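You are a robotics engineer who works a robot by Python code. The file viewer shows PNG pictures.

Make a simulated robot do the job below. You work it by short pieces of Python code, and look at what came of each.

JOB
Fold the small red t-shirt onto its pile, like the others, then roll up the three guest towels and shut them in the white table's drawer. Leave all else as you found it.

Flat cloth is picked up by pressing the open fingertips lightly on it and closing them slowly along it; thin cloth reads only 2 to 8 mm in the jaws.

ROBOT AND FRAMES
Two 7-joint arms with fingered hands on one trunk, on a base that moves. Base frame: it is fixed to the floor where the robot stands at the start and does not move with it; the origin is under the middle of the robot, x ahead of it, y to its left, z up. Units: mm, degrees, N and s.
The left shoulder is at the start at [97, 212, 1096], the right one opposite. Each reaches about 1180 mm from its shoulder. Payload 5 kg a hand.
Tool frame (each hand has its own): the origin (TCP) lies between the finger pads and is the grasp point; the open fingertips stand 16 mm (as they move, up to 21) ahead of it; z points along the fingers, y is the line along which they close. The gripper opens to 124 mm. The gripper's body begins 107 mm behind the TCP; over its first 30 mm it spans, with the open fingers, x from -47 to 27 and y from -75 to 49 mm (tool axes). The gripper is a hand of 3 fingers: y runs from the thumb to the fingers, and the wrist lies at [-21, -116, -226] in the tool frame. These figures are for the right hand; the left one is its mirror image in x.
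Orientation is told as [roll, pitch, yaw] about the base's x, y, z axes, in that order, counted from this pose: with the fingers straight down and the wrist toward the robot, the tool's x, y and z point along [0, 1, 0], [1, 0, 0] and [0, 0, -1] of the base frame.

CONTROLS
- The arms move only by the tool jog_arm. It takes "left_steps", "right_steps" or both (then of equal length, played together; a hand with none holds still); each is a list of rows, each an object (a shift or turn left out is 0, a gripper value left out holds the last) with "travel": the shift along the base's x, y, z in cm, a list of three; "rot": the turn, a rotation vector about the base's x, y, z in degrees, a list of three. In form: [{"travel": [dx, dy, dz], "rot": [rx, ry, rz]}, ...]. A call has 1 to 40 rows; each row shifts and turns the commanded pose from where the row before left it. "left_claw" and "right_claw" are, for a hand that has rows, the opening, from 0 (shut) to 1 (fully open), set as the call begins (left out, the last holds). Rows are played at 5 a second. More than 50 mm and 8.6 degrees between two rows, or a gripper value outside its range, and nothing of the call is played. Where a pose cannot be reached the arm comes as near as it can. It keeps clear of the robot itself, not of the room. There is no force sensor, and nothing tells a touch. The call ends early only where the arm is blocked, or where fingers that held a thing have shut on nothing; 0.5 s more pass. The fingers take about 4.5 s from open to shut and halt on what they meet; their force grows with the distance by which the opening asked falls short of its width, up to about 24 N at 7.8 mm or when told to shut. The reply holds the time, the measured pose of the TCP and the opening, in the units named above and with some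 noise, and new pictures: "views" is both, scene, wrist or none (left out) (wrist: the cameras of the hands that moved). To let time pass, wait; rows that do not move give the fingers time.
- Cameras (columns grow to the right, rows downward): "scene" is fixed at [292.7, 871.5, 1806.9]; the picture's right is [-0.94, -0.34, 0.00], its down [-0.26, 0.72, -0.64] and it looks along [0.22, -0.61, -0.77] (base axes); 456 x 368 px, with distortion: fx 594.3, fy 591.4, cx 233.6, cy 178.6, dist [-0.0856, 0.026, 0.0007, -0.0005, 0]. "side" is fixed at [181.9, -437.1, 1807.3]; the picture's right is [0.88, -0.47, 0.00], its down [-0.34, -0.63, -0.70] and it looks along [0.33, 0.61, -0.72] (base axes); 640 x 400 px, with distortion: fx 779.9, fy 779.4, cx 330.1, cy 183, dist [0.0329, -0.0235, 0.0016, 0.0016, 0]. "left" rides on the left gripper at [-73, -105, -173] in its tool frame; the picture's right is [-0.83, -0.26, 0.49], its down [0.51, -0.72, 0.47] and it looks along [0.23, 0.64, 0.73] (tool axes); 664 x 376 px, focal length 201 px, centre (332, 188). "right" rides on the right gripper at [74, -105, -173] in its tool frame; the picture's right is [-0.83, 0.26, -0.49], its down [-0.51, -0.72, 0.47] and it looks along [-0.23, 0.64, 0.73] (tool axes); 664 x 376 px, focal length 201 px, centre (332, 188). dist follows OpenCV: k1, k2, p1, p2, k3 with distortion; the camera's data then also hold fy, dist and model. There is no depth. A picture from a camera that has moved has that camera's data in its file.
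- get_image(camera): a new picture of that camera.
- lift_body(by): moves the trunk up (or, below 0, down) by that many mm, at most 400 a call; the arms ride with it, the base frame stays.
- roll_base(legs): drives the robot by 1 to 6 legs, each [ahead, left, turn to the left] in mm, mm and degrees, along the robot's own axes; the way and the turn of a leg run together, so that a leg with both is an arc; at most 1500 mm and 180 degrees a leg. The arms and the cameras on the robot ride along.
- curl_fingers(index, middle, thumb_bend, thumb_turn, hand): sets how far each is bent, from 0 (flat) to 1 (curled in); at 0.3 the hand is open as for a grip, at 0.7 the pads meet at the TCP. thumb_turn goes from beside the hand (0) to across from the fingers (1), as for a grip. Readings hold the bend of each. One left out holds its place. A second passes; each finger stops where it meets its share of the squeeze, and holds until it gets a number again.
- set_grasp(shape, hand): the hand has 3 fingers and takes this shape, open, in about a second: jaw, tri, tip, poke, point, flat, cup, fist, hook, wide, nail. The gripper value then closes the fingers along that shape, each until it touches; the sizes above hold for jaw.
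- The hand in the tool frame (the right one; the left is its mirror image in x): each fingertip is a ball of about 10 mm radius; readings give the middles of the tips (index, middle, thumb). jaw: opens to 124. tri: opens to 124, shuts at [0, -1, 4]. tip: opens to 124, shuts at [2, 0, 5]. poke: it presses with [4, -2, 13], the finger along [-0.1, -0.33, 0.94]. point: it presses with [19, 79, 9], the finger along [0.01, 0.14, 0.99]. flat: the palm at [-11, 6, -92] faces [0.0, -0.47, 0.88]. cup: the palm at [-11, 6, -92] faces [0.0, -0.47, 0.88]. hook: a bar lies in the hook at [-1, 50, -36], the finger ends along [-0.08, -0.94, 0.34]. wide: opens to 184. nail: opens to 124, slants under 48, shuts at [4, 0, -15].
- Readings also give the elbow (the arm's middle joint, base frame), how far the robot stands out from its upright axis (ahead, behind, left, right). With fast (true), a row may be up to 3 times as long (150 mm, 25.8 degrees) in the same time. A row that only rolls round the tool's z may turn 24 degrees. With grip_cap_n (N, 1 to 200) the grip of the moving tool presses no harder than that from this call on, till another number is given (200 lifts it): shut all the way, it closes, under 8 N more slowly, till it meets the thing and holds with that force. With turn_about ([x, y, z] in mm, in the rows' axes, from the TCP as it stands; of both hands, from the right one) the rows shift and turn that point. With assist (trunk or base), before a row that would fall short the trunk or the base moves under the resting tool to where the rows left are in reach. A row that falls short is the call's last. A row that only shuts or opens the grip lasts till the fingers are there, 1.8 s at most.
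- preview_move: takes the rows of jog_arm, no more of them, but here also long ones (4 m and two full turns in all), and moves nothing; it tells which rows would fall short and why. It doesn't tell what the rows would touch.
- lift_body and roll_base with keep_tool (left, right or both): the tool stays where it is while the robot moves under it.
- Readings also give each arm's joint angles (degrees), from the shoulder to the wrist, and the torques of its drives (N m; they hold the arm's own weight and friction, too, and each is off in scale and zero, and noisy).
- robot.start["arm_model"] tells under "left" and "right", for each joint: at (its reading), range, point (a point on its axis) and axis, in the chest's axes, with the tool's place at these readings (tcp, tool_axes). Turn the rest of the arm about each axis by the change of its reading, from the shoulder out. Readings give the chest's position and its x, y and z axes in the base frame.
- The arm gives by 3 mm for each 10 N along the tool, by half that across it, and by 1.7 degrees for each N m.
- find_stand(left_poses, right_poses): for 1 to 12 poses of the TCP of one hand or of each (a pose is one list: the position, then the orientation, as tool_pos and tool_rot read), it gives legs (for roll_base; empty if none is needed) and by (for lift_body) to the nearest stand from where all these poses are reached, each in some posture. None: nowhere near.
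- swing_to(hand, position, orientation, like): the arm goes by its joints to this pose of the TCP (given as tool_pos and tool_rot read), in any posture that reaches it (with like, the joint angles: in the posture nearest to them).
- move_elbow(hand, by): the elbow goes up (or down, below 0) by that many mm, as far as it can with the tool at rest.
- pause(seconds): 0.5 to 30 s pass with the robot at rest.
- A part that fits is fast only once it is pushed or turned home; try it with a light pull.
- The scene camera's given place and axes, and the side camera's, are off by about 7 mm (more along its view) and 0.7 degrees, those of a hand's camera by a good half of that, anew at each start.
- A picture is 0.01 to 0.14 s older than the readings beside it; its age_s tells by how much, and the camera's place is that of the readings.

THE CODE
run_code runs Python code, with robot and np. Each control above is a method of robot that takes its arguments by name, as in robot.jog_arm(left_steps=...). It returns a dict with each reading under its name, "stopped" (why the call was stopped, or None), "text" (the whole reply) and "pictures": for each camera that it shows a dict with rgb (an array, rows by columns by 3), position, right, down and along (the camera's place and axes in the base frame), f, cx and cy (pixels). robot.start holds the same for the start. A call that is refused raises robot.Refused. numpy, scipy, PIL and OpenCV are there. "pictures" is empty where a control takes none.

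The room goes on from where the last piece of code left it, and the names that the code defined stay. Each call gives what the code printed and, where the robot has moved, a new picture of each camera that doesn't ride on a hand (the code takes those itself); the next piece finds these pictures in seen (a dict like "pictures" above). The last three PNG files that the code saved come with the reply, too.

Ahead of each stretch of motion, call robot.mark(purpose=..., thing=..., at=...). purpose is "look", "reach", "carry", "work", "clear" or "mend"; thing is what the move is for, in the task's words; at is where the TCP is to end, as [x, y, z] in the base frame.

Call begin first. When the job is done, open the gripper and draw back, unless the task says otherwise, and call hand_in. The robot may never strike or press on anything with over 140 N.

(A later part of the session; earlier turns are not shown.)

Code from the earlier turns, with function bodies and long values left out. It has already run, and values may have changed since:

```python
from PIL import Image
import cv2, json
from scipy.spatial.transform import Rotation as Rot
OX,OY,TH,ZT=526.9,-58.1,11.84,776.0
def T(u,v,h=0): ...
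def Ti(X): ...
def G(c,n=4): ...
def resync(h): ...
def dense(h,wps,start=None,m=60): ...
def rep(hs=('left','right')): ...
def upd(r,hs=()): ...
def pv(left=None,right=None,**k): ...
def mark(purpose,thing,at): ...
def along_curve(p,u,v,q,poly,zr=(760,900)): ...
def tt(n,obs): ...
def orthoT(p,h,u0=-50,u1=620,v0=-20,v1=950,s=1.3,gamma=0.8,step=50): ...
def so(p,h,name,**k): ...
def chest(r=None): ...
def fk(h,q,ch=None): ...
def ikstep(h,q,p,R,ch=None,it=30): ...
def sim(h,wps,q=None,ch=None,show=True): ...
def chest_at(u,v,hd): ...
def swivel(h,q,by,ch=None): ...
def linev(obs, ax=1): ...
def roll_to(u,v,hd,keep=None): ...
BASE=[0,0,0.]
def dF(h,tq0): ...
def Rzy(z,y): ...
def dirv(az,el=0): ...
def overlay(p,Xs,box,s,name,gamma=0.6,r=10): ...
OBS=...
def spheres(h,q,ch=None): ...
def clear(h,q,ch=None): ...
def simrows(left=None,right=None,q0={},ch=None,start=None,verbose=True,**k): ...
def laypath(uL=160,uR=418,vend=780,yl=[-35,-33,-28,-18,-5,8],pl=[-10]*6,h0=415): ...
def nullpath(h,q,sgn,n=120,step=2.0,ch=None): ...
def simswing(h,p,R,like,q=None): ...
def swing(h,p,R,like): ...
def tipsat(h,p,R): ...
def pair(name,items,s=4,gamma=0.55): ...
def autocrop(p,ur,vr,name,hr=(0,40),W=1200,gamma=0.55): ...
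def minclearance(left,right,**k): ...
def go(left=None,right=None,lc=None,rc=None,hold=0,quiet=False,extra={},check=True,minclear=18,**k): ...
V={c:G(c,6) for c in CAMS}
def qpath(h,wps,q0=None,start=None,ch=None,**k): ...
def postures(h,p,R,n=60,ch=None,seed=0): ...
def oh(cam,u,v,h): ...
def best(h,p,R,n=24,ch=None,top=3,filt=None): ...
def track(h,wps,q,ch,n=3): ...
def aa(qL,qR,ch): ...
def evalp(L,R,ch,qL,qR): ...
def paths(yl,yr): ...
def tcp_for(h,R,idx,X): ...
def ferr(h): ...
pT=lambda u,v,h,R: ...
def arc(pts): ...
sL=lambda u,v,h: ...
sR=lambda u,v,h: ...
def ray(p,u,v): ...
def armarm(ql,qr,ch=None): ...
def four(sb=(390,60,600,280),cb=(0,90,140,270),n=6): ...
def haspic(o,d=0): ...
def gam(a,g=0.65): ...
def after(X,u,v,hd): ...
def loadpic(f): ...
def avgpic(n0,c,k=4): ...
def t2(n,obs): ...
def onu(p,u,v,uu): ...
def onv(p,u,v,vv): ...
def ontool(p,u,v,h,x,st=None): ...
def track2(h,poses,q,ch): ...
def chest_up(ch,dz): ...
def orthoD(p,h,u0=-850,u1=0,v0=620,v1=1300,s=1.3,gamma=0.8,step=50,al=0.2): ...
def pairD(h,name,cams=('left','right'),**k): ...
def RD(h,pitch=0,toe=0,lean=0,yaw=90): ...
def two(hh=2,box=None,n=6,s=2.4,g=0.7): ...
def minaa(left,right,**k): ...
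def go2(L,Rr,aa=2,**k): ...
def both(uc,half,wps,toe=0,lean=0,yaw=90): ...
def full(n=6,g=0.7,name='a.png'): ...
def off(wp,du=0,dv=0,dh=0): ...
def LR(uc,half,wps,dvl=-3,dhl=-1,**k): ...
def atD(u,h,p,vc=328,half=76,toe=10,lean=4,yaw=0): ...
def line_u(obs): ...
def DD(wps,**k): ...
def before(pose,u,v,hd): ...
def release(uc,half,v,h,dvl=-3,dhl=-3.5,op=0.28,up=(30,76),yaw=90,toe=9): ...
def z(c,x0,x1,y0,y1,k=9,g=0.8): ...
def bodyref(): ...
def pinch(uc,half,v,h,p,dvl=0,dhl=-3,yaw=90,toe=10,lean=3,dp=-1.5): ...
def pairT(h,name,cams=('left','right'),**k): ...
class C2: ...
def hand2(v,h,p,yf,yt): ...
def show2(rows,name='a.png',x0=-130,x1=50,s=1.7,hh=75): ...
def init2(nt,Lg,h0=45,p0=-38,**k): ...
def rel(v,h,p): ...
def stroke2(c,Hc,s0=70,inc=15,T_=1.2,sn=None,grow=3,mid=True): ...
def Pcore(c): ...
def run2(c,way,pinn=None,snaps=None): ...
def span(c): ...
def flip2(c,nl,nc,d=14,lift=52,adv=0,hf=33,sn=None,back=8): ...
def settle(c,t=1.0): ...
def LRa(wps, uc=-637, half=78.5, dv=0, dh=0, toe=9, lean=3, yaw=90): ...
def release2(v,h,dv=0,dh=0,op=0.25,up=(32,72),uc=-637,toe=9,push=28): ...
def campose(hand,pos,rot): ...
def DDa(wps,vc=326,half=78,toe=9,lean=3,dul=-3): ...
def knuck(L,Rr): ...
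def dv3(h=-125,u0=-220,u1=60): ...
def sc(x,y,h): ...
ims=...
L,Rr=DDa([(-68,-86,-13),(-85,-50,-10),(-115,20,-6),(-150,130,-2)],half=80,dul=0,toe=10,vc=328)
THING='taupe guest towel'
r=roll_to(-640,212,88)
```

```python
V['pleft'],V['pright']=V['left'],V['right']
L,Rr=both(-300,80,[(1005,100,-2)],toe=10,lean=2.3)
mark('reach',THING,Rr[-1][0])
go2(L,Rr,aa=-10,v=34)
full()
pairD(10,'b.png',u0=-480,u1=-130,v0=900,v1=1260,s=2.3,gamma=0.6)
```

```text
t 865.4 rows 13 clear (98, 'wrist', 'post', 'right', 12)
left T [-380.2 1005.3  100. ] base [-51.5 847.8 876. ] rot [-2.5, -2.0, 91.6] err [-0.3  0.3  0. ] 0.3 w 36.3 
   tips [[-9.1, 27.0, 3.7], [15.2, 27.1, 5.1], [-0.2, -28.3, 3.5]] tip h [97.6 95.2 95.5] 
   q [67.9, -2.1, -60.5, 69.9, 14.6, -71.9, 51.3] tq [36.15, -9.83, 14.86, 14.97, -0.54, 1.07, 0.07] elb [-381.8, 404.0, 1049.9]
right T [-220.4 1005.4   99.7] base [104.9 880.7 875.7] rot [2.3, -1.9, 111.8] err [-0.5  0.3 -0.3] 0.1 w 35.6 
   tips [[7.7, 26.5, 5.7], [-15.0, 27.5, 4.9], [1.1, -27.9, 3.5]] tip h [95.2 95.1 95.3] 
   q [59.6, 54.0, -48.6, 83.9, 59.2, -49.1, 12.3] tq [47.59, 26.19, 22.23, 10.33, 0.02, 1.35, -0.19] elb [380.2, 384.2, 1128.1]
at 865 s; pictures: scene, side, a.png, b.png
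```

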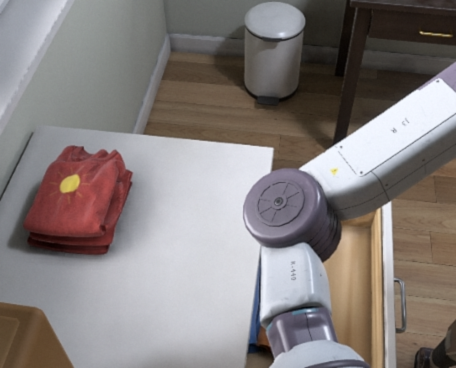

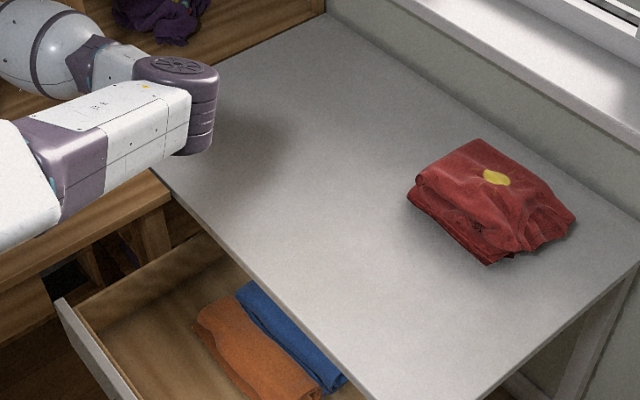

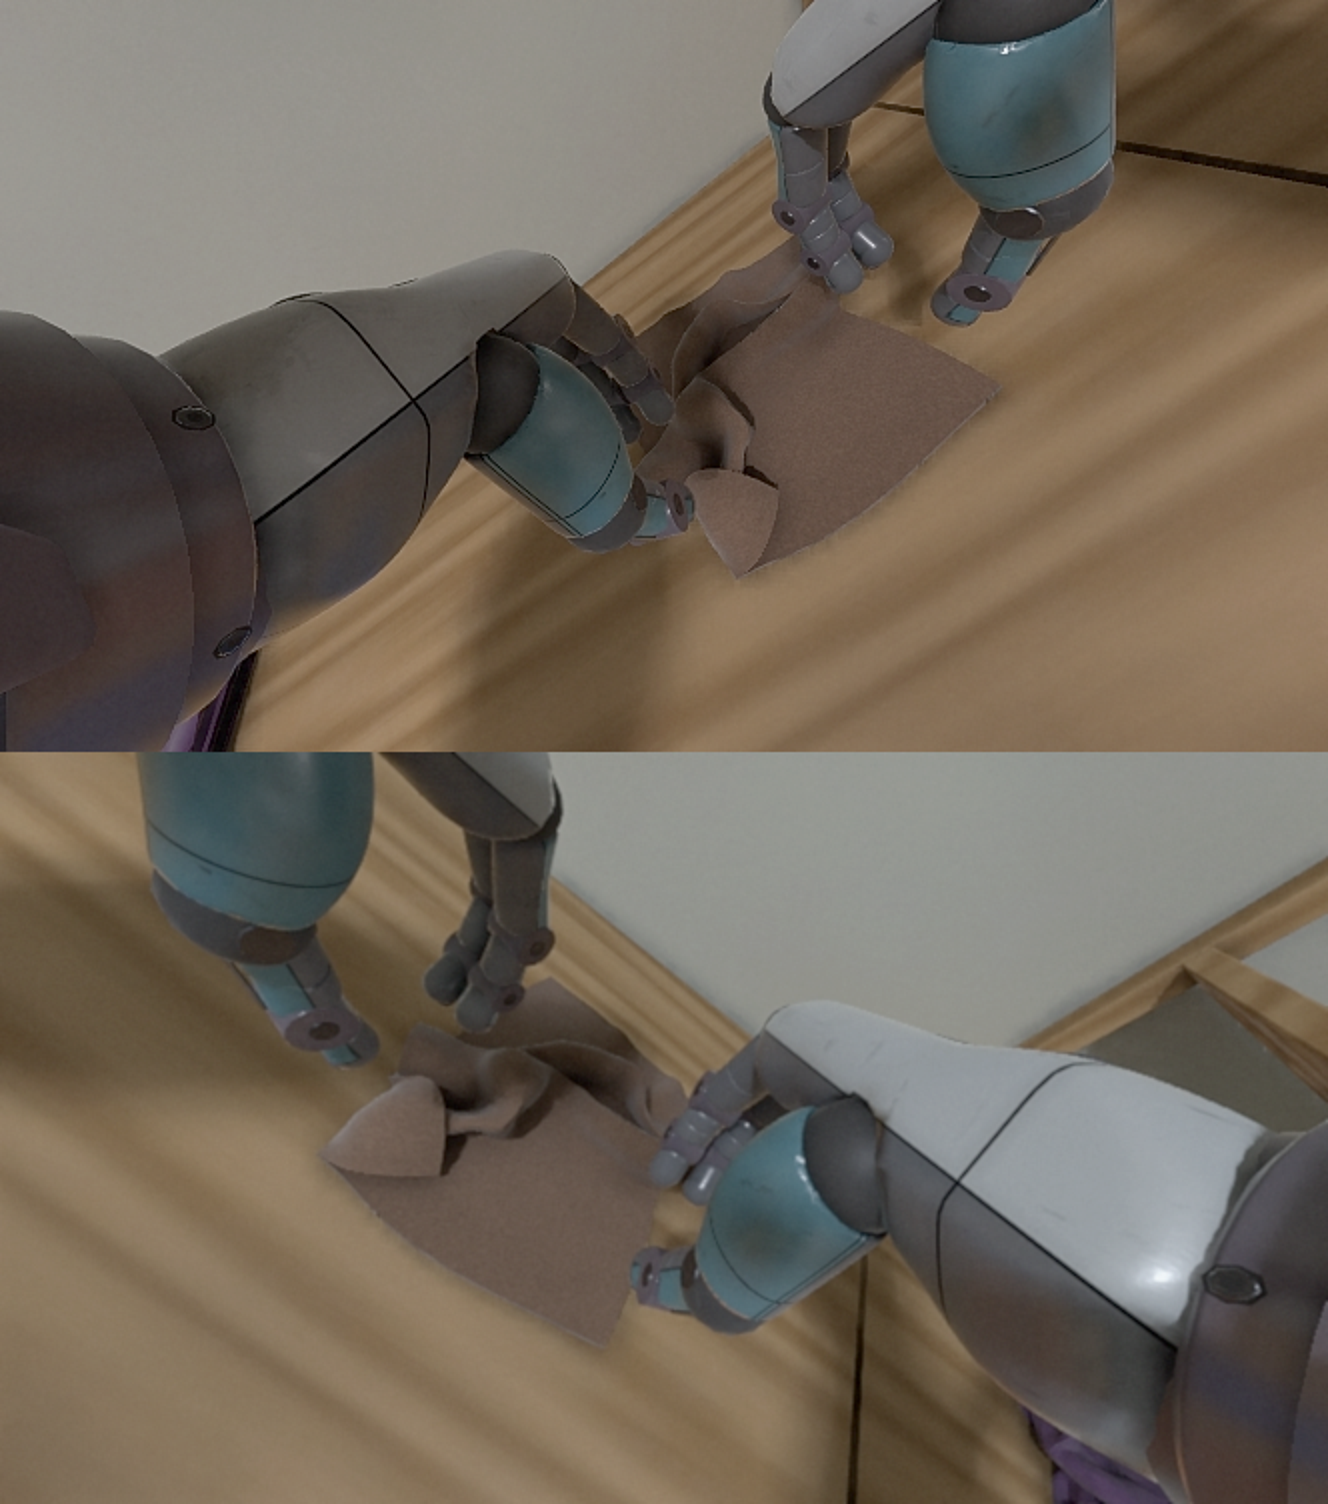

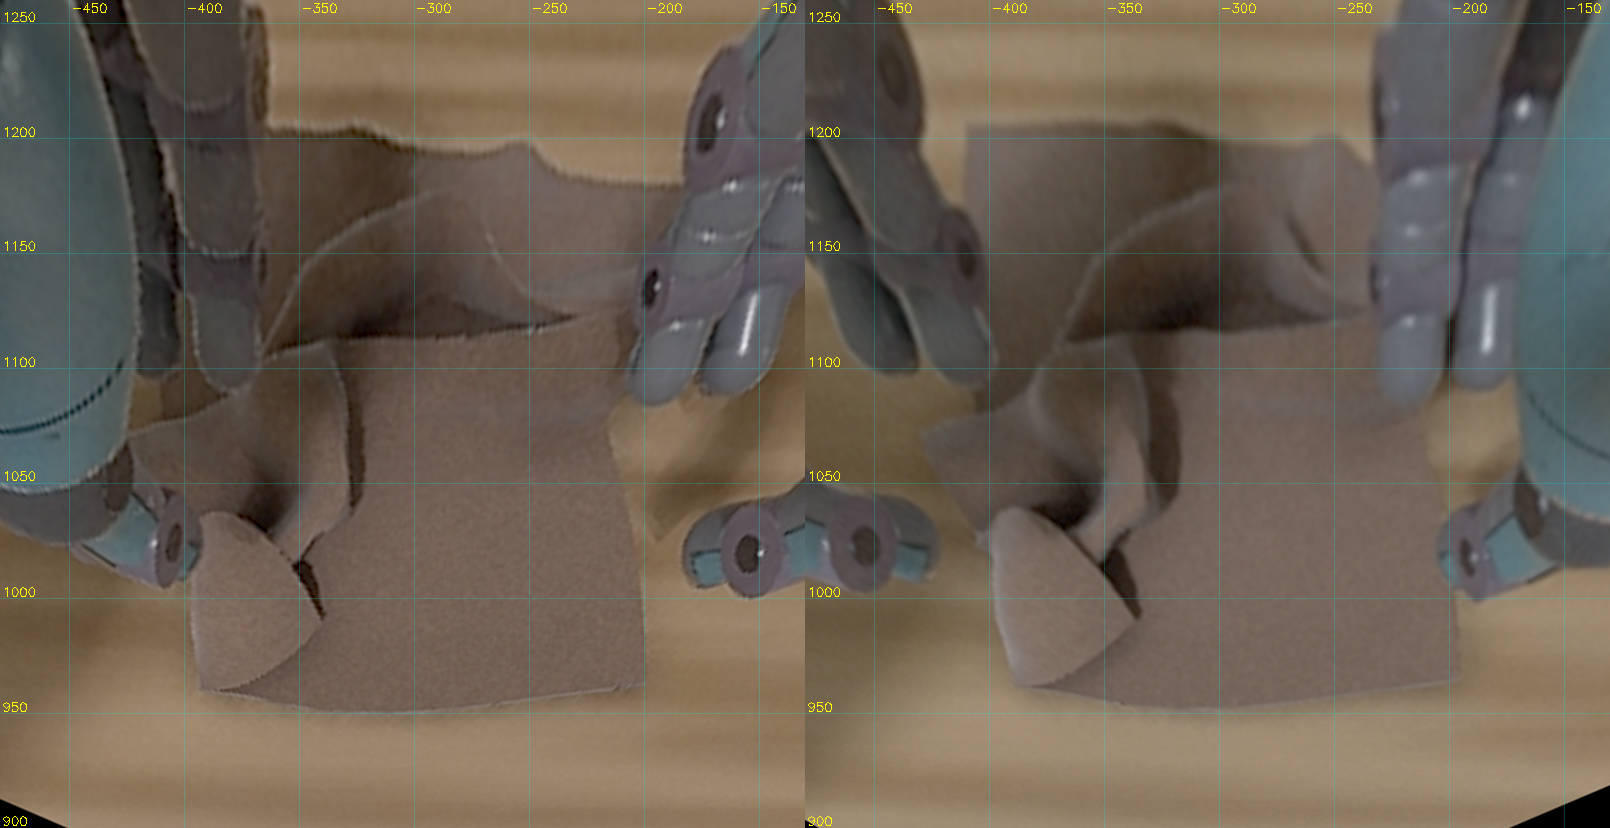

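```python
def PL(u,v,h,p=-2,toe=10,lean=2.3,yaw=90): return (T(u,v,h),RD('left',p,toe,lean,yaw))
def PR(u,v,h,p=-2,toe=10,lean=2.3,yaw=90): return (T(u,v,h),RD('right',p,toe,lean,yaw))
for lean,(ur,vr,hr,lr) in [(8,(-165,1020,100,2.3)),(10,(-175,1020,100,2.3)),(12,(-180,1020,100,2.3)),(12,(-185,1030,110,4)),(10,(-180,1050,100,4))]:
    print('---',lean,ur,vr,hr,lr)
    L=[PL(-325,1006,72,lean=lean*0.8),PL(-303,1008,45,lean=lean),PL(-301,1008,24,lean=lean)]
    Rr=[PR(ur-8,vr-4,hr,lean=lr),PR(ur,vr,hr-10,lean=lr),PR(ur,vr,hr-25,lean=lr)]
    print(minaa(L,Rr,v=16),minclearance(L,Rr,v=16))
for c in ['left','right']: V[c]=G(c,16)
a=np.hstack([cv2.resize(gam(V['left']['rgb'][170:310,300:440],0.5),None,fx=6,fy=6,interpolation=cv2.INTER_CUBIC),cv2.resize(gam(V['right']['rgb'][110:250,150:290],0.5),None,fx=6,fy=6,interpolation=cv2.INTER_CUBIC)])
Image.fromarray(a).save('a.png')
```

```text
--- 8 -165 1020 100 2.3
(15, 'cam', 'cam') (42, 'wrist', 'board1', 'right', 6)
--- 10 -175 1020 100 2.3
(13, 'cam', 'cam') (52, 'wrist', 'board1', 'right', 6)
--- 12 -180 1020 100 2.3
(13, 'cam', 'cam') (57, 'wrist', 'board1', 'right', 6)
--- 12 -185 1030 110 4
(13, 'cam', 'cam') (55, 'wrist', 'board1', 'right', 7)
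--- 10 -180 1050 100 4
(13, 'cam', 'cam') (50, 'wrist', 'board1', 'right', 6)
at 865 s; pictures: a.png
```

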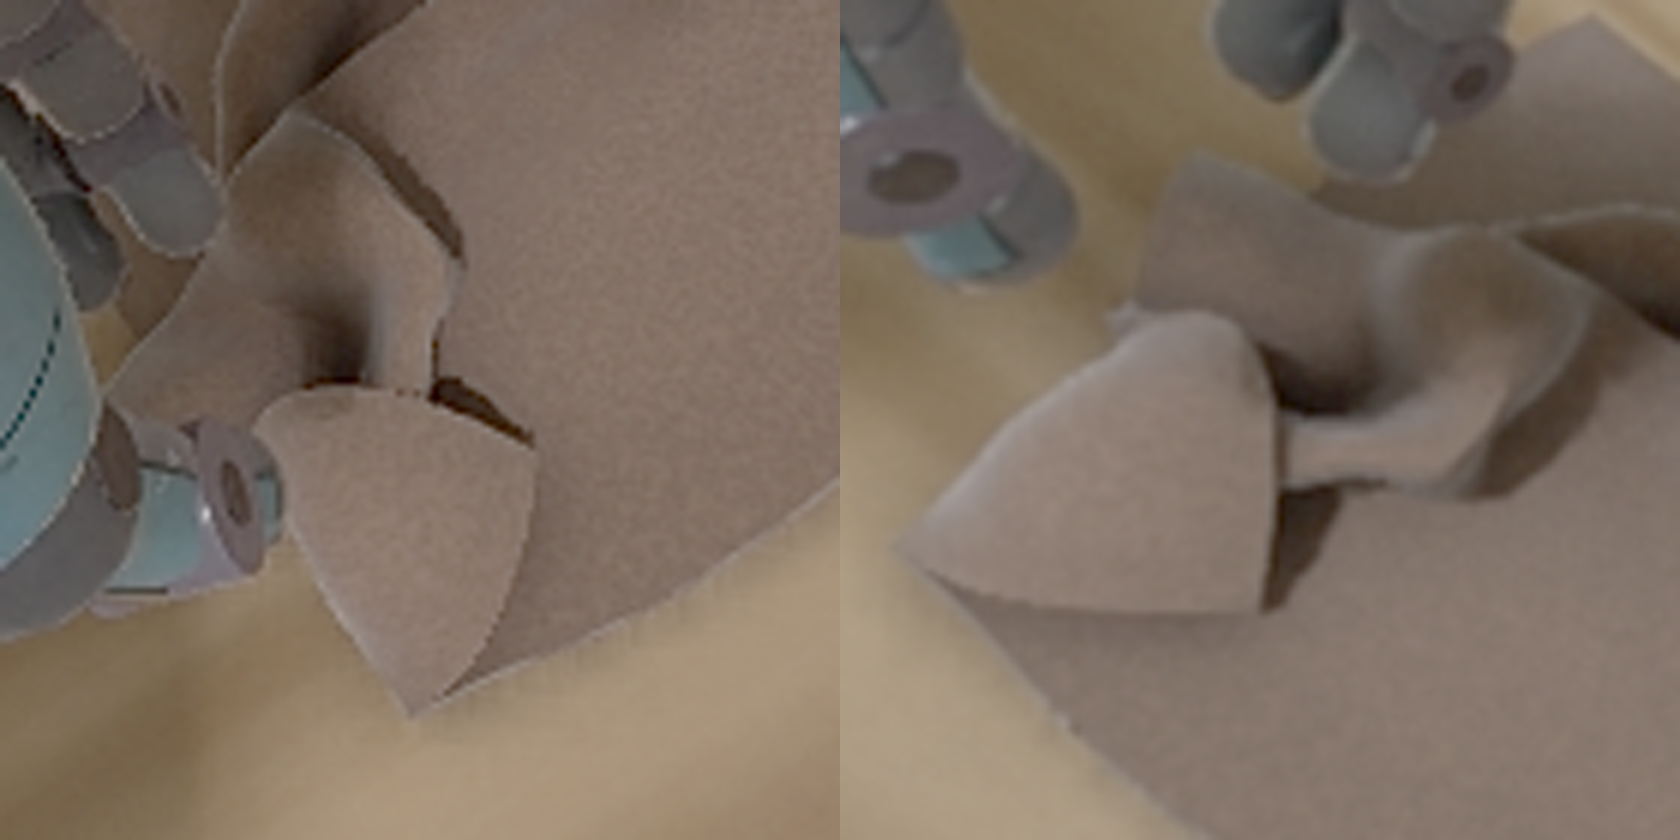

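```python
L=[PL(-328,1018,74,lean=7),PL(-304,1026,46,lean=9),PL(-303,1029,24.5,lean=9)]
Rr=[PR(-185,1012,98),PR(-175,1015,88),PR(-175,1015,72)]
print(minaa(L,Rr,v=16),minclearance(L,Rr,v=16))
mark('reach',THING,L[-1][0])
go2(L,Rr,aa=-5,v=16)
full(g=0.6)
pairD(10,'b.png',u0=-480,u1=-150,v0=900,v1=1200,s=2.4,gamma=0.55)
```

```text
(12, 'cam', 'cam') (52, 'wrist', 'board1', 'right', 6)
t 867.7 rows 9 clear (52, 'wrist', 'board1', 'right', 6)
left T [-302.2 1029.8   25.5] base [ 19.8 887.8 801.5] rot [-9.0, -1.7, 91.8] err [0.6 1.  1. ] 0.3 w 36.3 
   tips [[-9.1, 27.0, 3.7], [15.2, 27.1, 5.1], [-0.2, -28.3, 3.5]] tip h [24.1 18.9 21.2] 
   q [79.9, -9.3, -86.4, 46.7, 34.1, -49.0, 66.6] tq [38.45, -8.67, 14.85, 6.88, -0.49, 0.87, 0.12] elb [-325.9, 449.1, 1125.0]
right T [-176.1 1015.8   71.2] base [146.1 899.9 847.2] rot [2.3, -1.9, 111.8] err [-1.3  0.5 -0.8] 0.1 w 35.6 
   tips [[7.7, 26.5, 5.7], [-15.0, 27.5, 4.9], [1.1, -27.9, 3.5]] tip h [66.7 66.6 66.8] 
   q [59.4, 53.3, -48.3, 76.5, 64.3, -45.8, 3.9] tq [49.11, 27.87, 22.07, 10.0, 0.06, 1.23, -0.19] elb [376.1, 385.8, 1123.0]
at 868 s; pictures: scene, side, a.png, b.png
```

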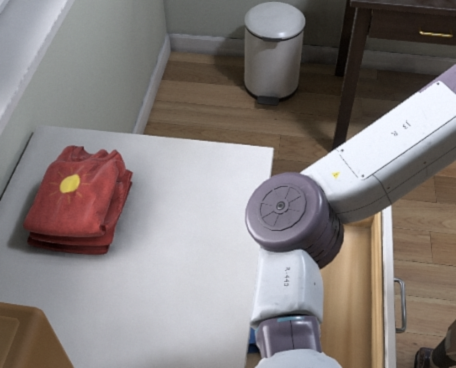

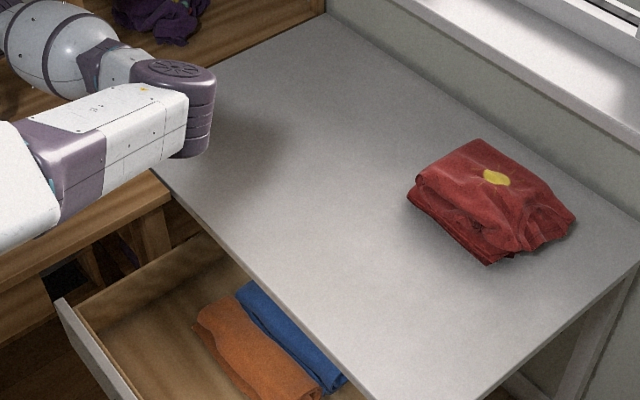

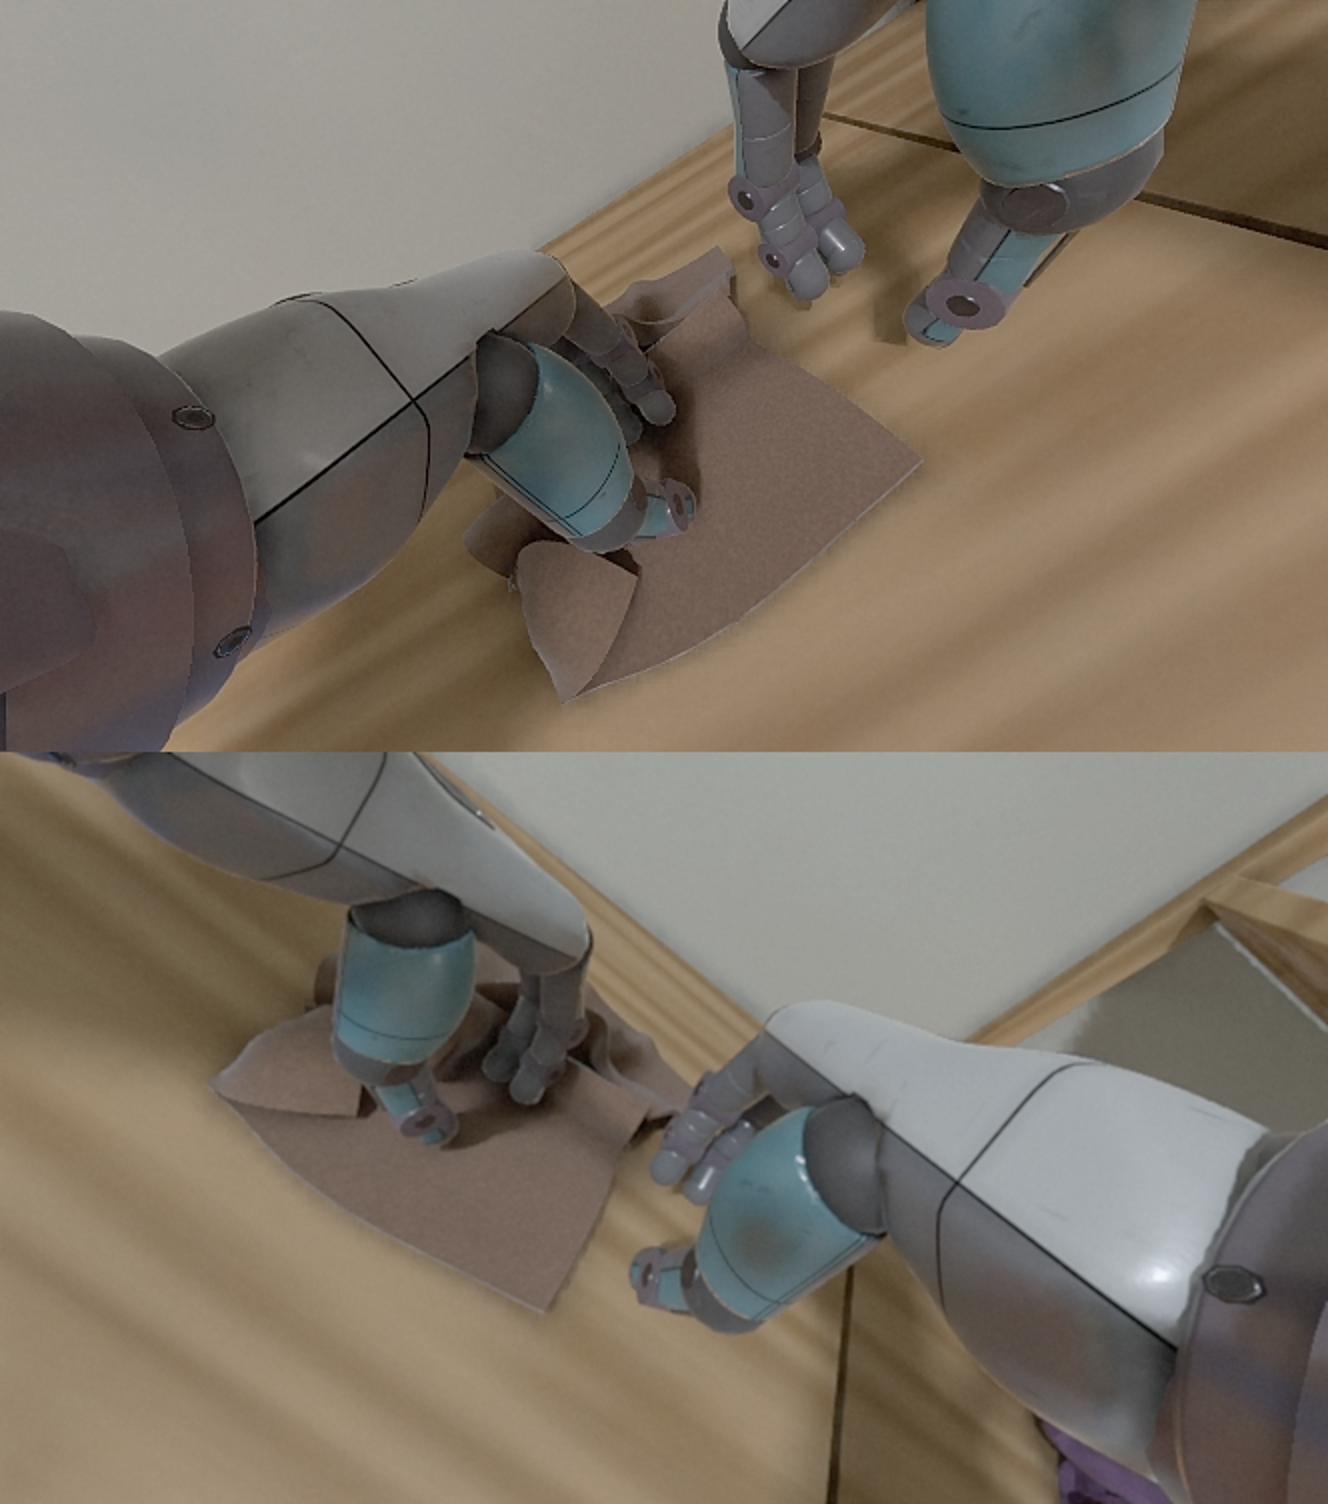

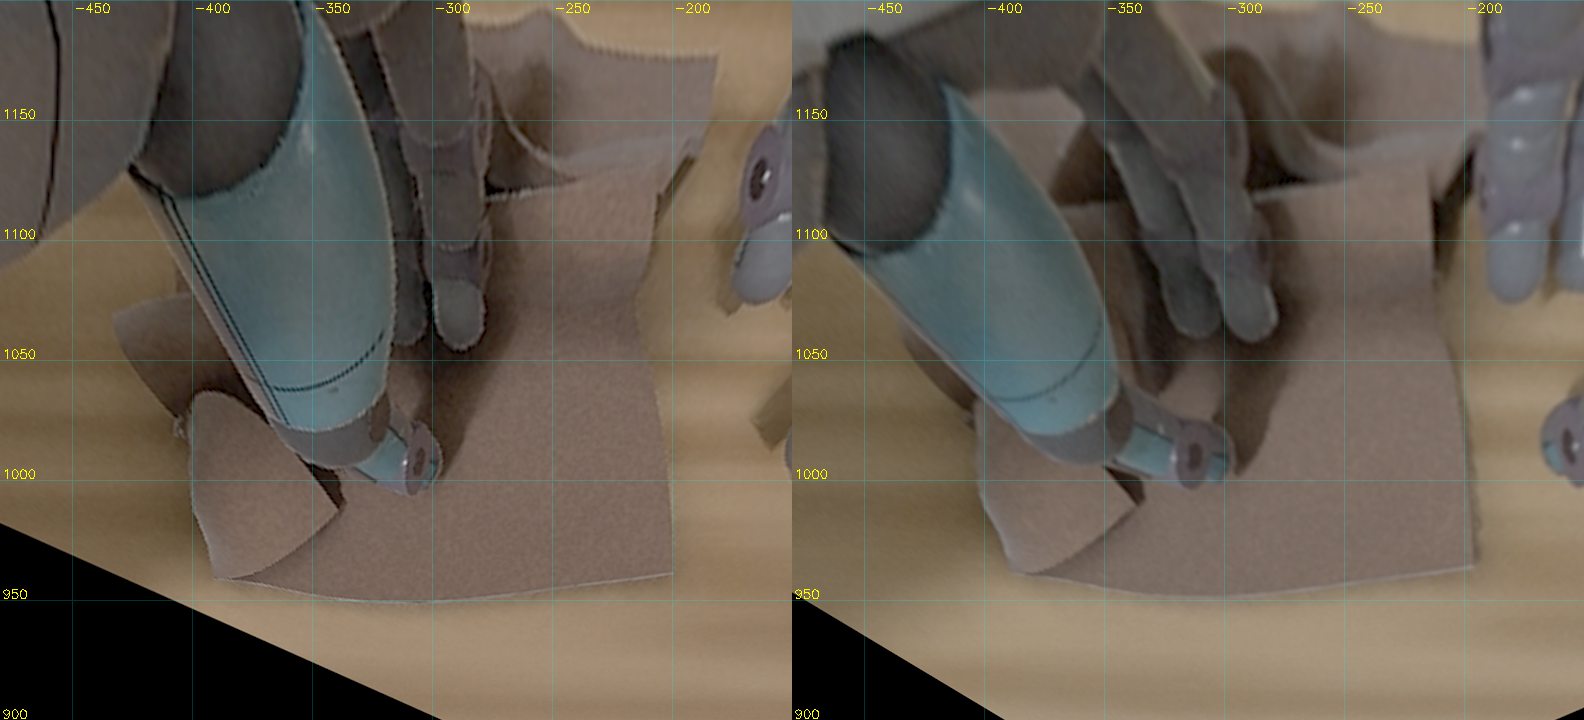

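```python
L=[PL(-325,1028,24.8,lean=6),PL(-352,1024,24.2,lean=3.5),PL(-380,1019,24,lean=2.3)]
Rr=[PR(-182,1014,62),PR(-200,1012,48),PR(-222,1010,36)]
print(minaa(L,Rr,v=10),minclearance(L,Rr,v=10))
mark('work',THING,L[-1][0])
go2(L,Rr,aa=-5,v=10)
full(g=0.6)
pairD(10,'b.png',u0=-500,u1=-170,v0=900,v1=1200,s=2.4,gamma=0.55)
```

```text
(13, 'cam', 'cam') (53, 'wrist', 'board1', 'right', 0)
t 870.2 rows 10 clear (53, 'wrist', 'board1', 'right', 0)
left T [-379.9 1019.9   25.1] base [-54.2 862.2 801.1] rot [-2.5, -2.0, 91.9] err [-0.1  0.9  1.1] 0.2 w 36.3 
   tips [[-9.1, 27.0, 3.7], [15.2, 27.1, 5.1], [-0.2, -28.3, 3.5]] tip h [22.7 20.3 20.6] 
   q [80.3, -0.4, -88.5, 60.0, 30.6, -56.9, 68.7] tq [38.86, -7.74, 18.53, 5.5, -0.49, 0.56, 0.09] elb [-399.9, 446.9, 1122.9]
right T [-222.6 1010.8   35.4] base [101.6 885.5 811.4] rot [2.3, -1.9, 111.8] err [-0.8  0.6 -0.6] 0.1 w 35.6 
   tips [[7.7, 26.5, 5.7], [-15.0, 27.5, 4.9], [1.1, -27.9, 3.5]] tip h [30.9 30.8 31. ] 
   q [57.1, 50.5, -49.2, 78.2, 57.9, -44.4, 9.7] tq [48.26, 26.8, 22.32, 11.11, -0.09, 1.31, -0.15] elb [360.1, 385.1, 1101.1]
at 870 s; pictures: scene, side, a.png, b.png
```

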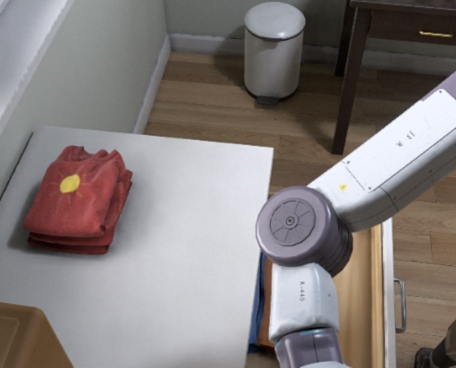

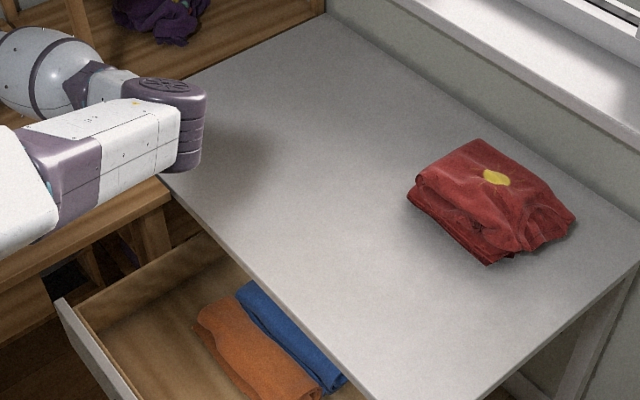

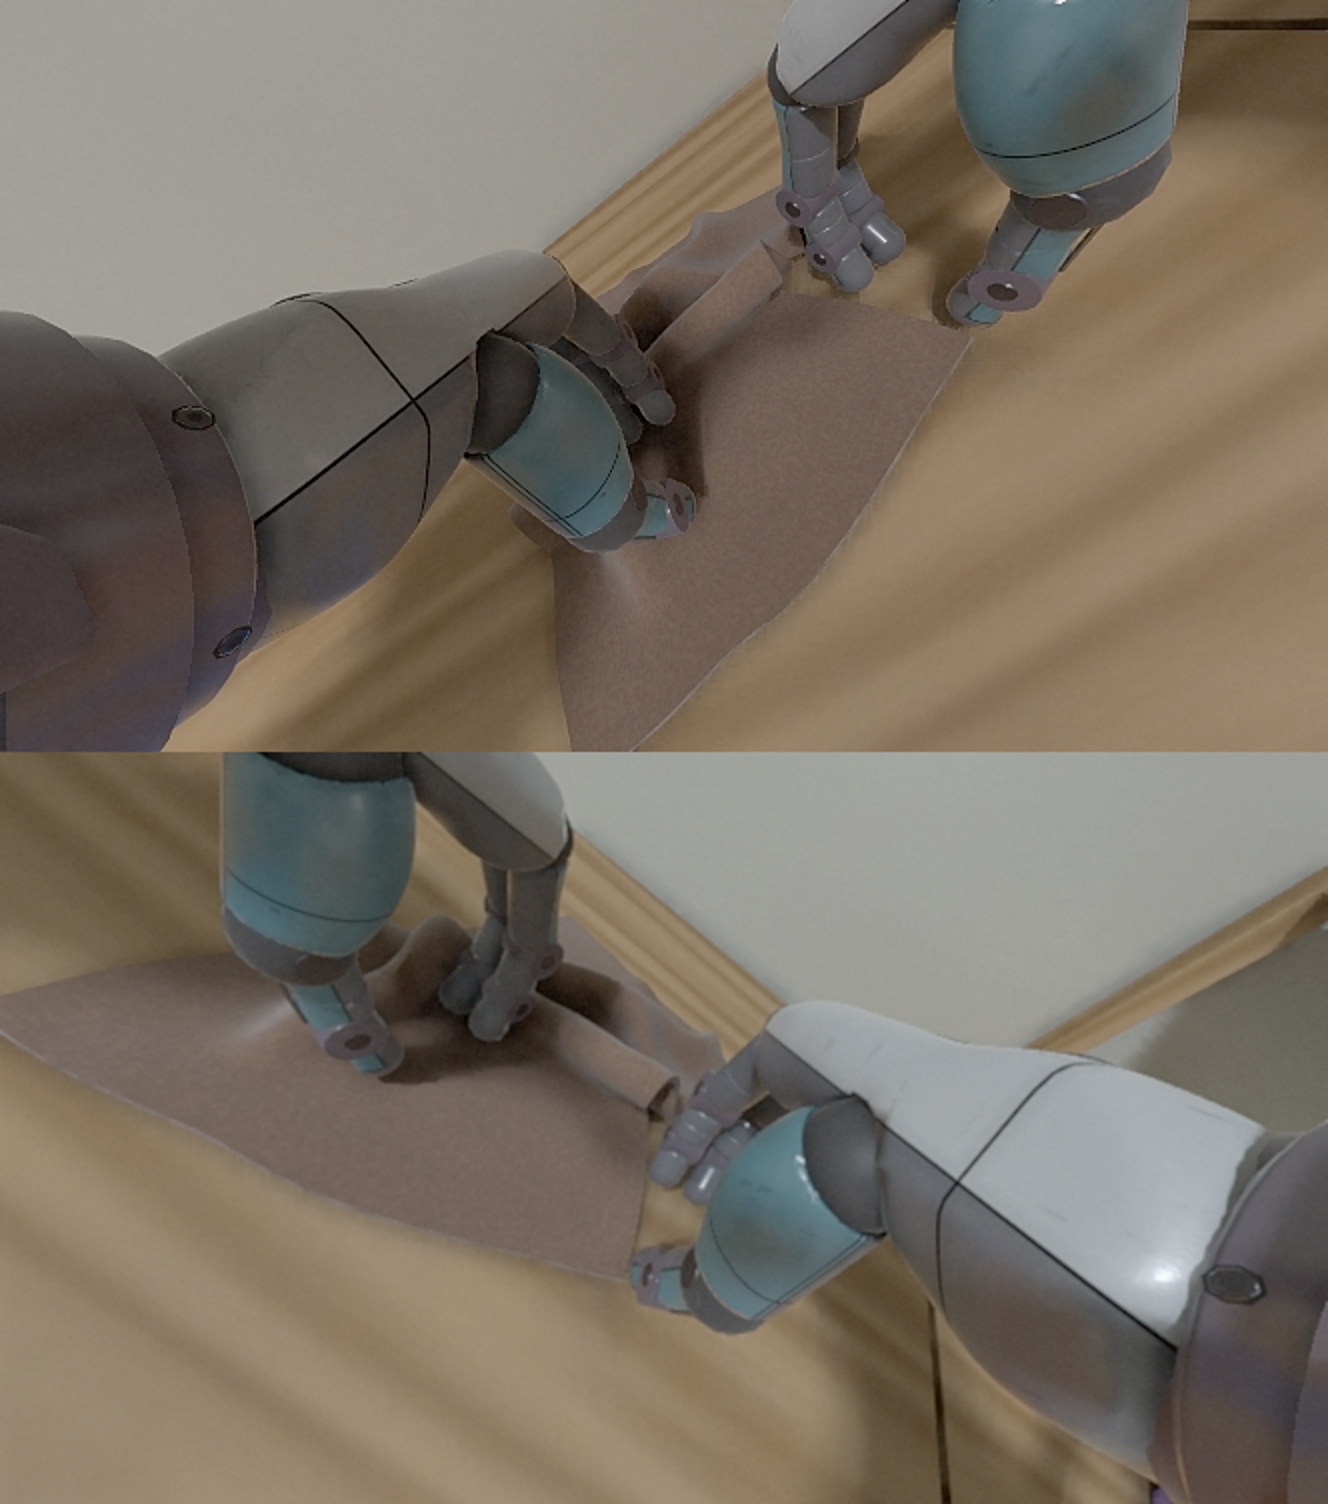

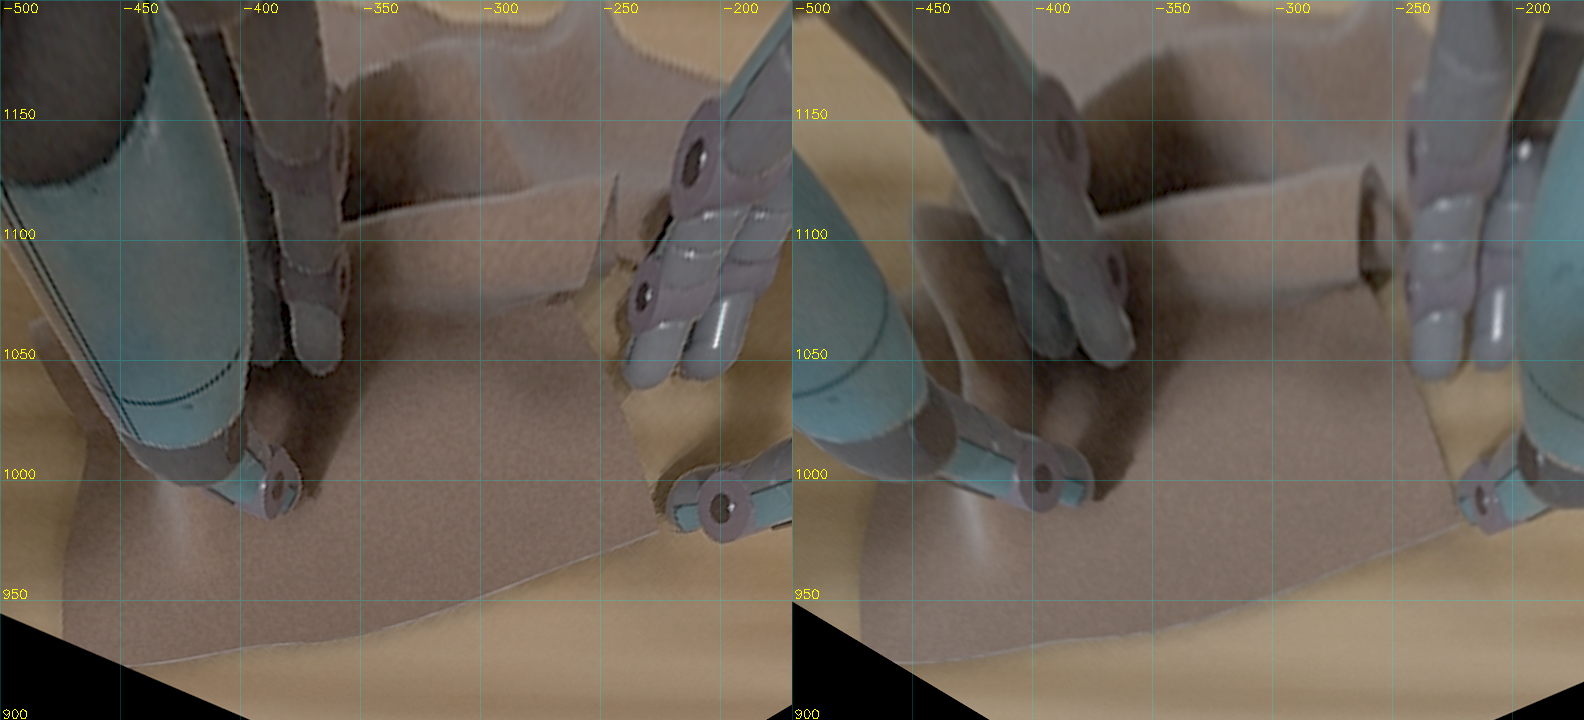

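```python
L=[PL(-386,995,31,yaw=94),PL(-408,977,33,yaw=99),PL(-432,973,29,yaw=103)]
Rr=[PR(-230,1010,36,yaw=94),PR(-254,1011,34,yaw=99),PR(-280,1011,30,yaw=103)]
print(minaa(L,Rr,v=12),minclearance(L,Rr,v=12))
mark('reach',THING,Rr[-1][0])
go2(L,Rr,aa=-5,v=12)
full(g=0.6)
pairD(8,'b.png',u0=-510,u1=-180,v0=890,v1=1130,s=2.4,gamma=0.55)
```

```text
(10, 'cam', 'cam') (80, 'hand', 'desk', 'left', 0)
t 872.6 rows 9 clear (80, 'hand', 'desk', 'left', 0)
left T [-431.7  973.9   29.3] base [-95.4 806.5 805.3] rot [-2.4, -2.2, 104.5] err [0.1 0.9 0.3] 0.4 w 36.6 
   tips [[-9.1, 27.0, 3.7], [15.2, 27.1, 5.1], [-0.2, -28.3, 3.5]] tip h [27.  24.6 24.7] 
   q [78.3, 6.1, -88.1, 74.7, 23.9, -71.6, 84.3] tq [37.46, -6.7, 20.4, 6.91, -0.77, 0.18, 0.08] elb [-452.2, 430.8, 1105.9]
right T [-280.6 1011.1   29.3] base [ 44.8 873.9 805.3] rot [2.2, -1.9, 124.8] err [-0.6 -0.  -0.7] 0.1 w 35.6 
   tips [[7.7, 26.5, 5.7], [-15.0, 27.5, 4.9], [1.1, -27.9, 3.5]] tip h [24.8 24.7 24.9] 
   q [59.3, 47.8, -51.8, 77.4, 66.5, -44.5, -5.2] tq [50.47, 23.49, 21.54, 9.71, 0.33, 1.13, -0.34] elb [340.8, 401.2, 1095.9]
at 873 s; pictures: scene, side, a.png, b.png
```

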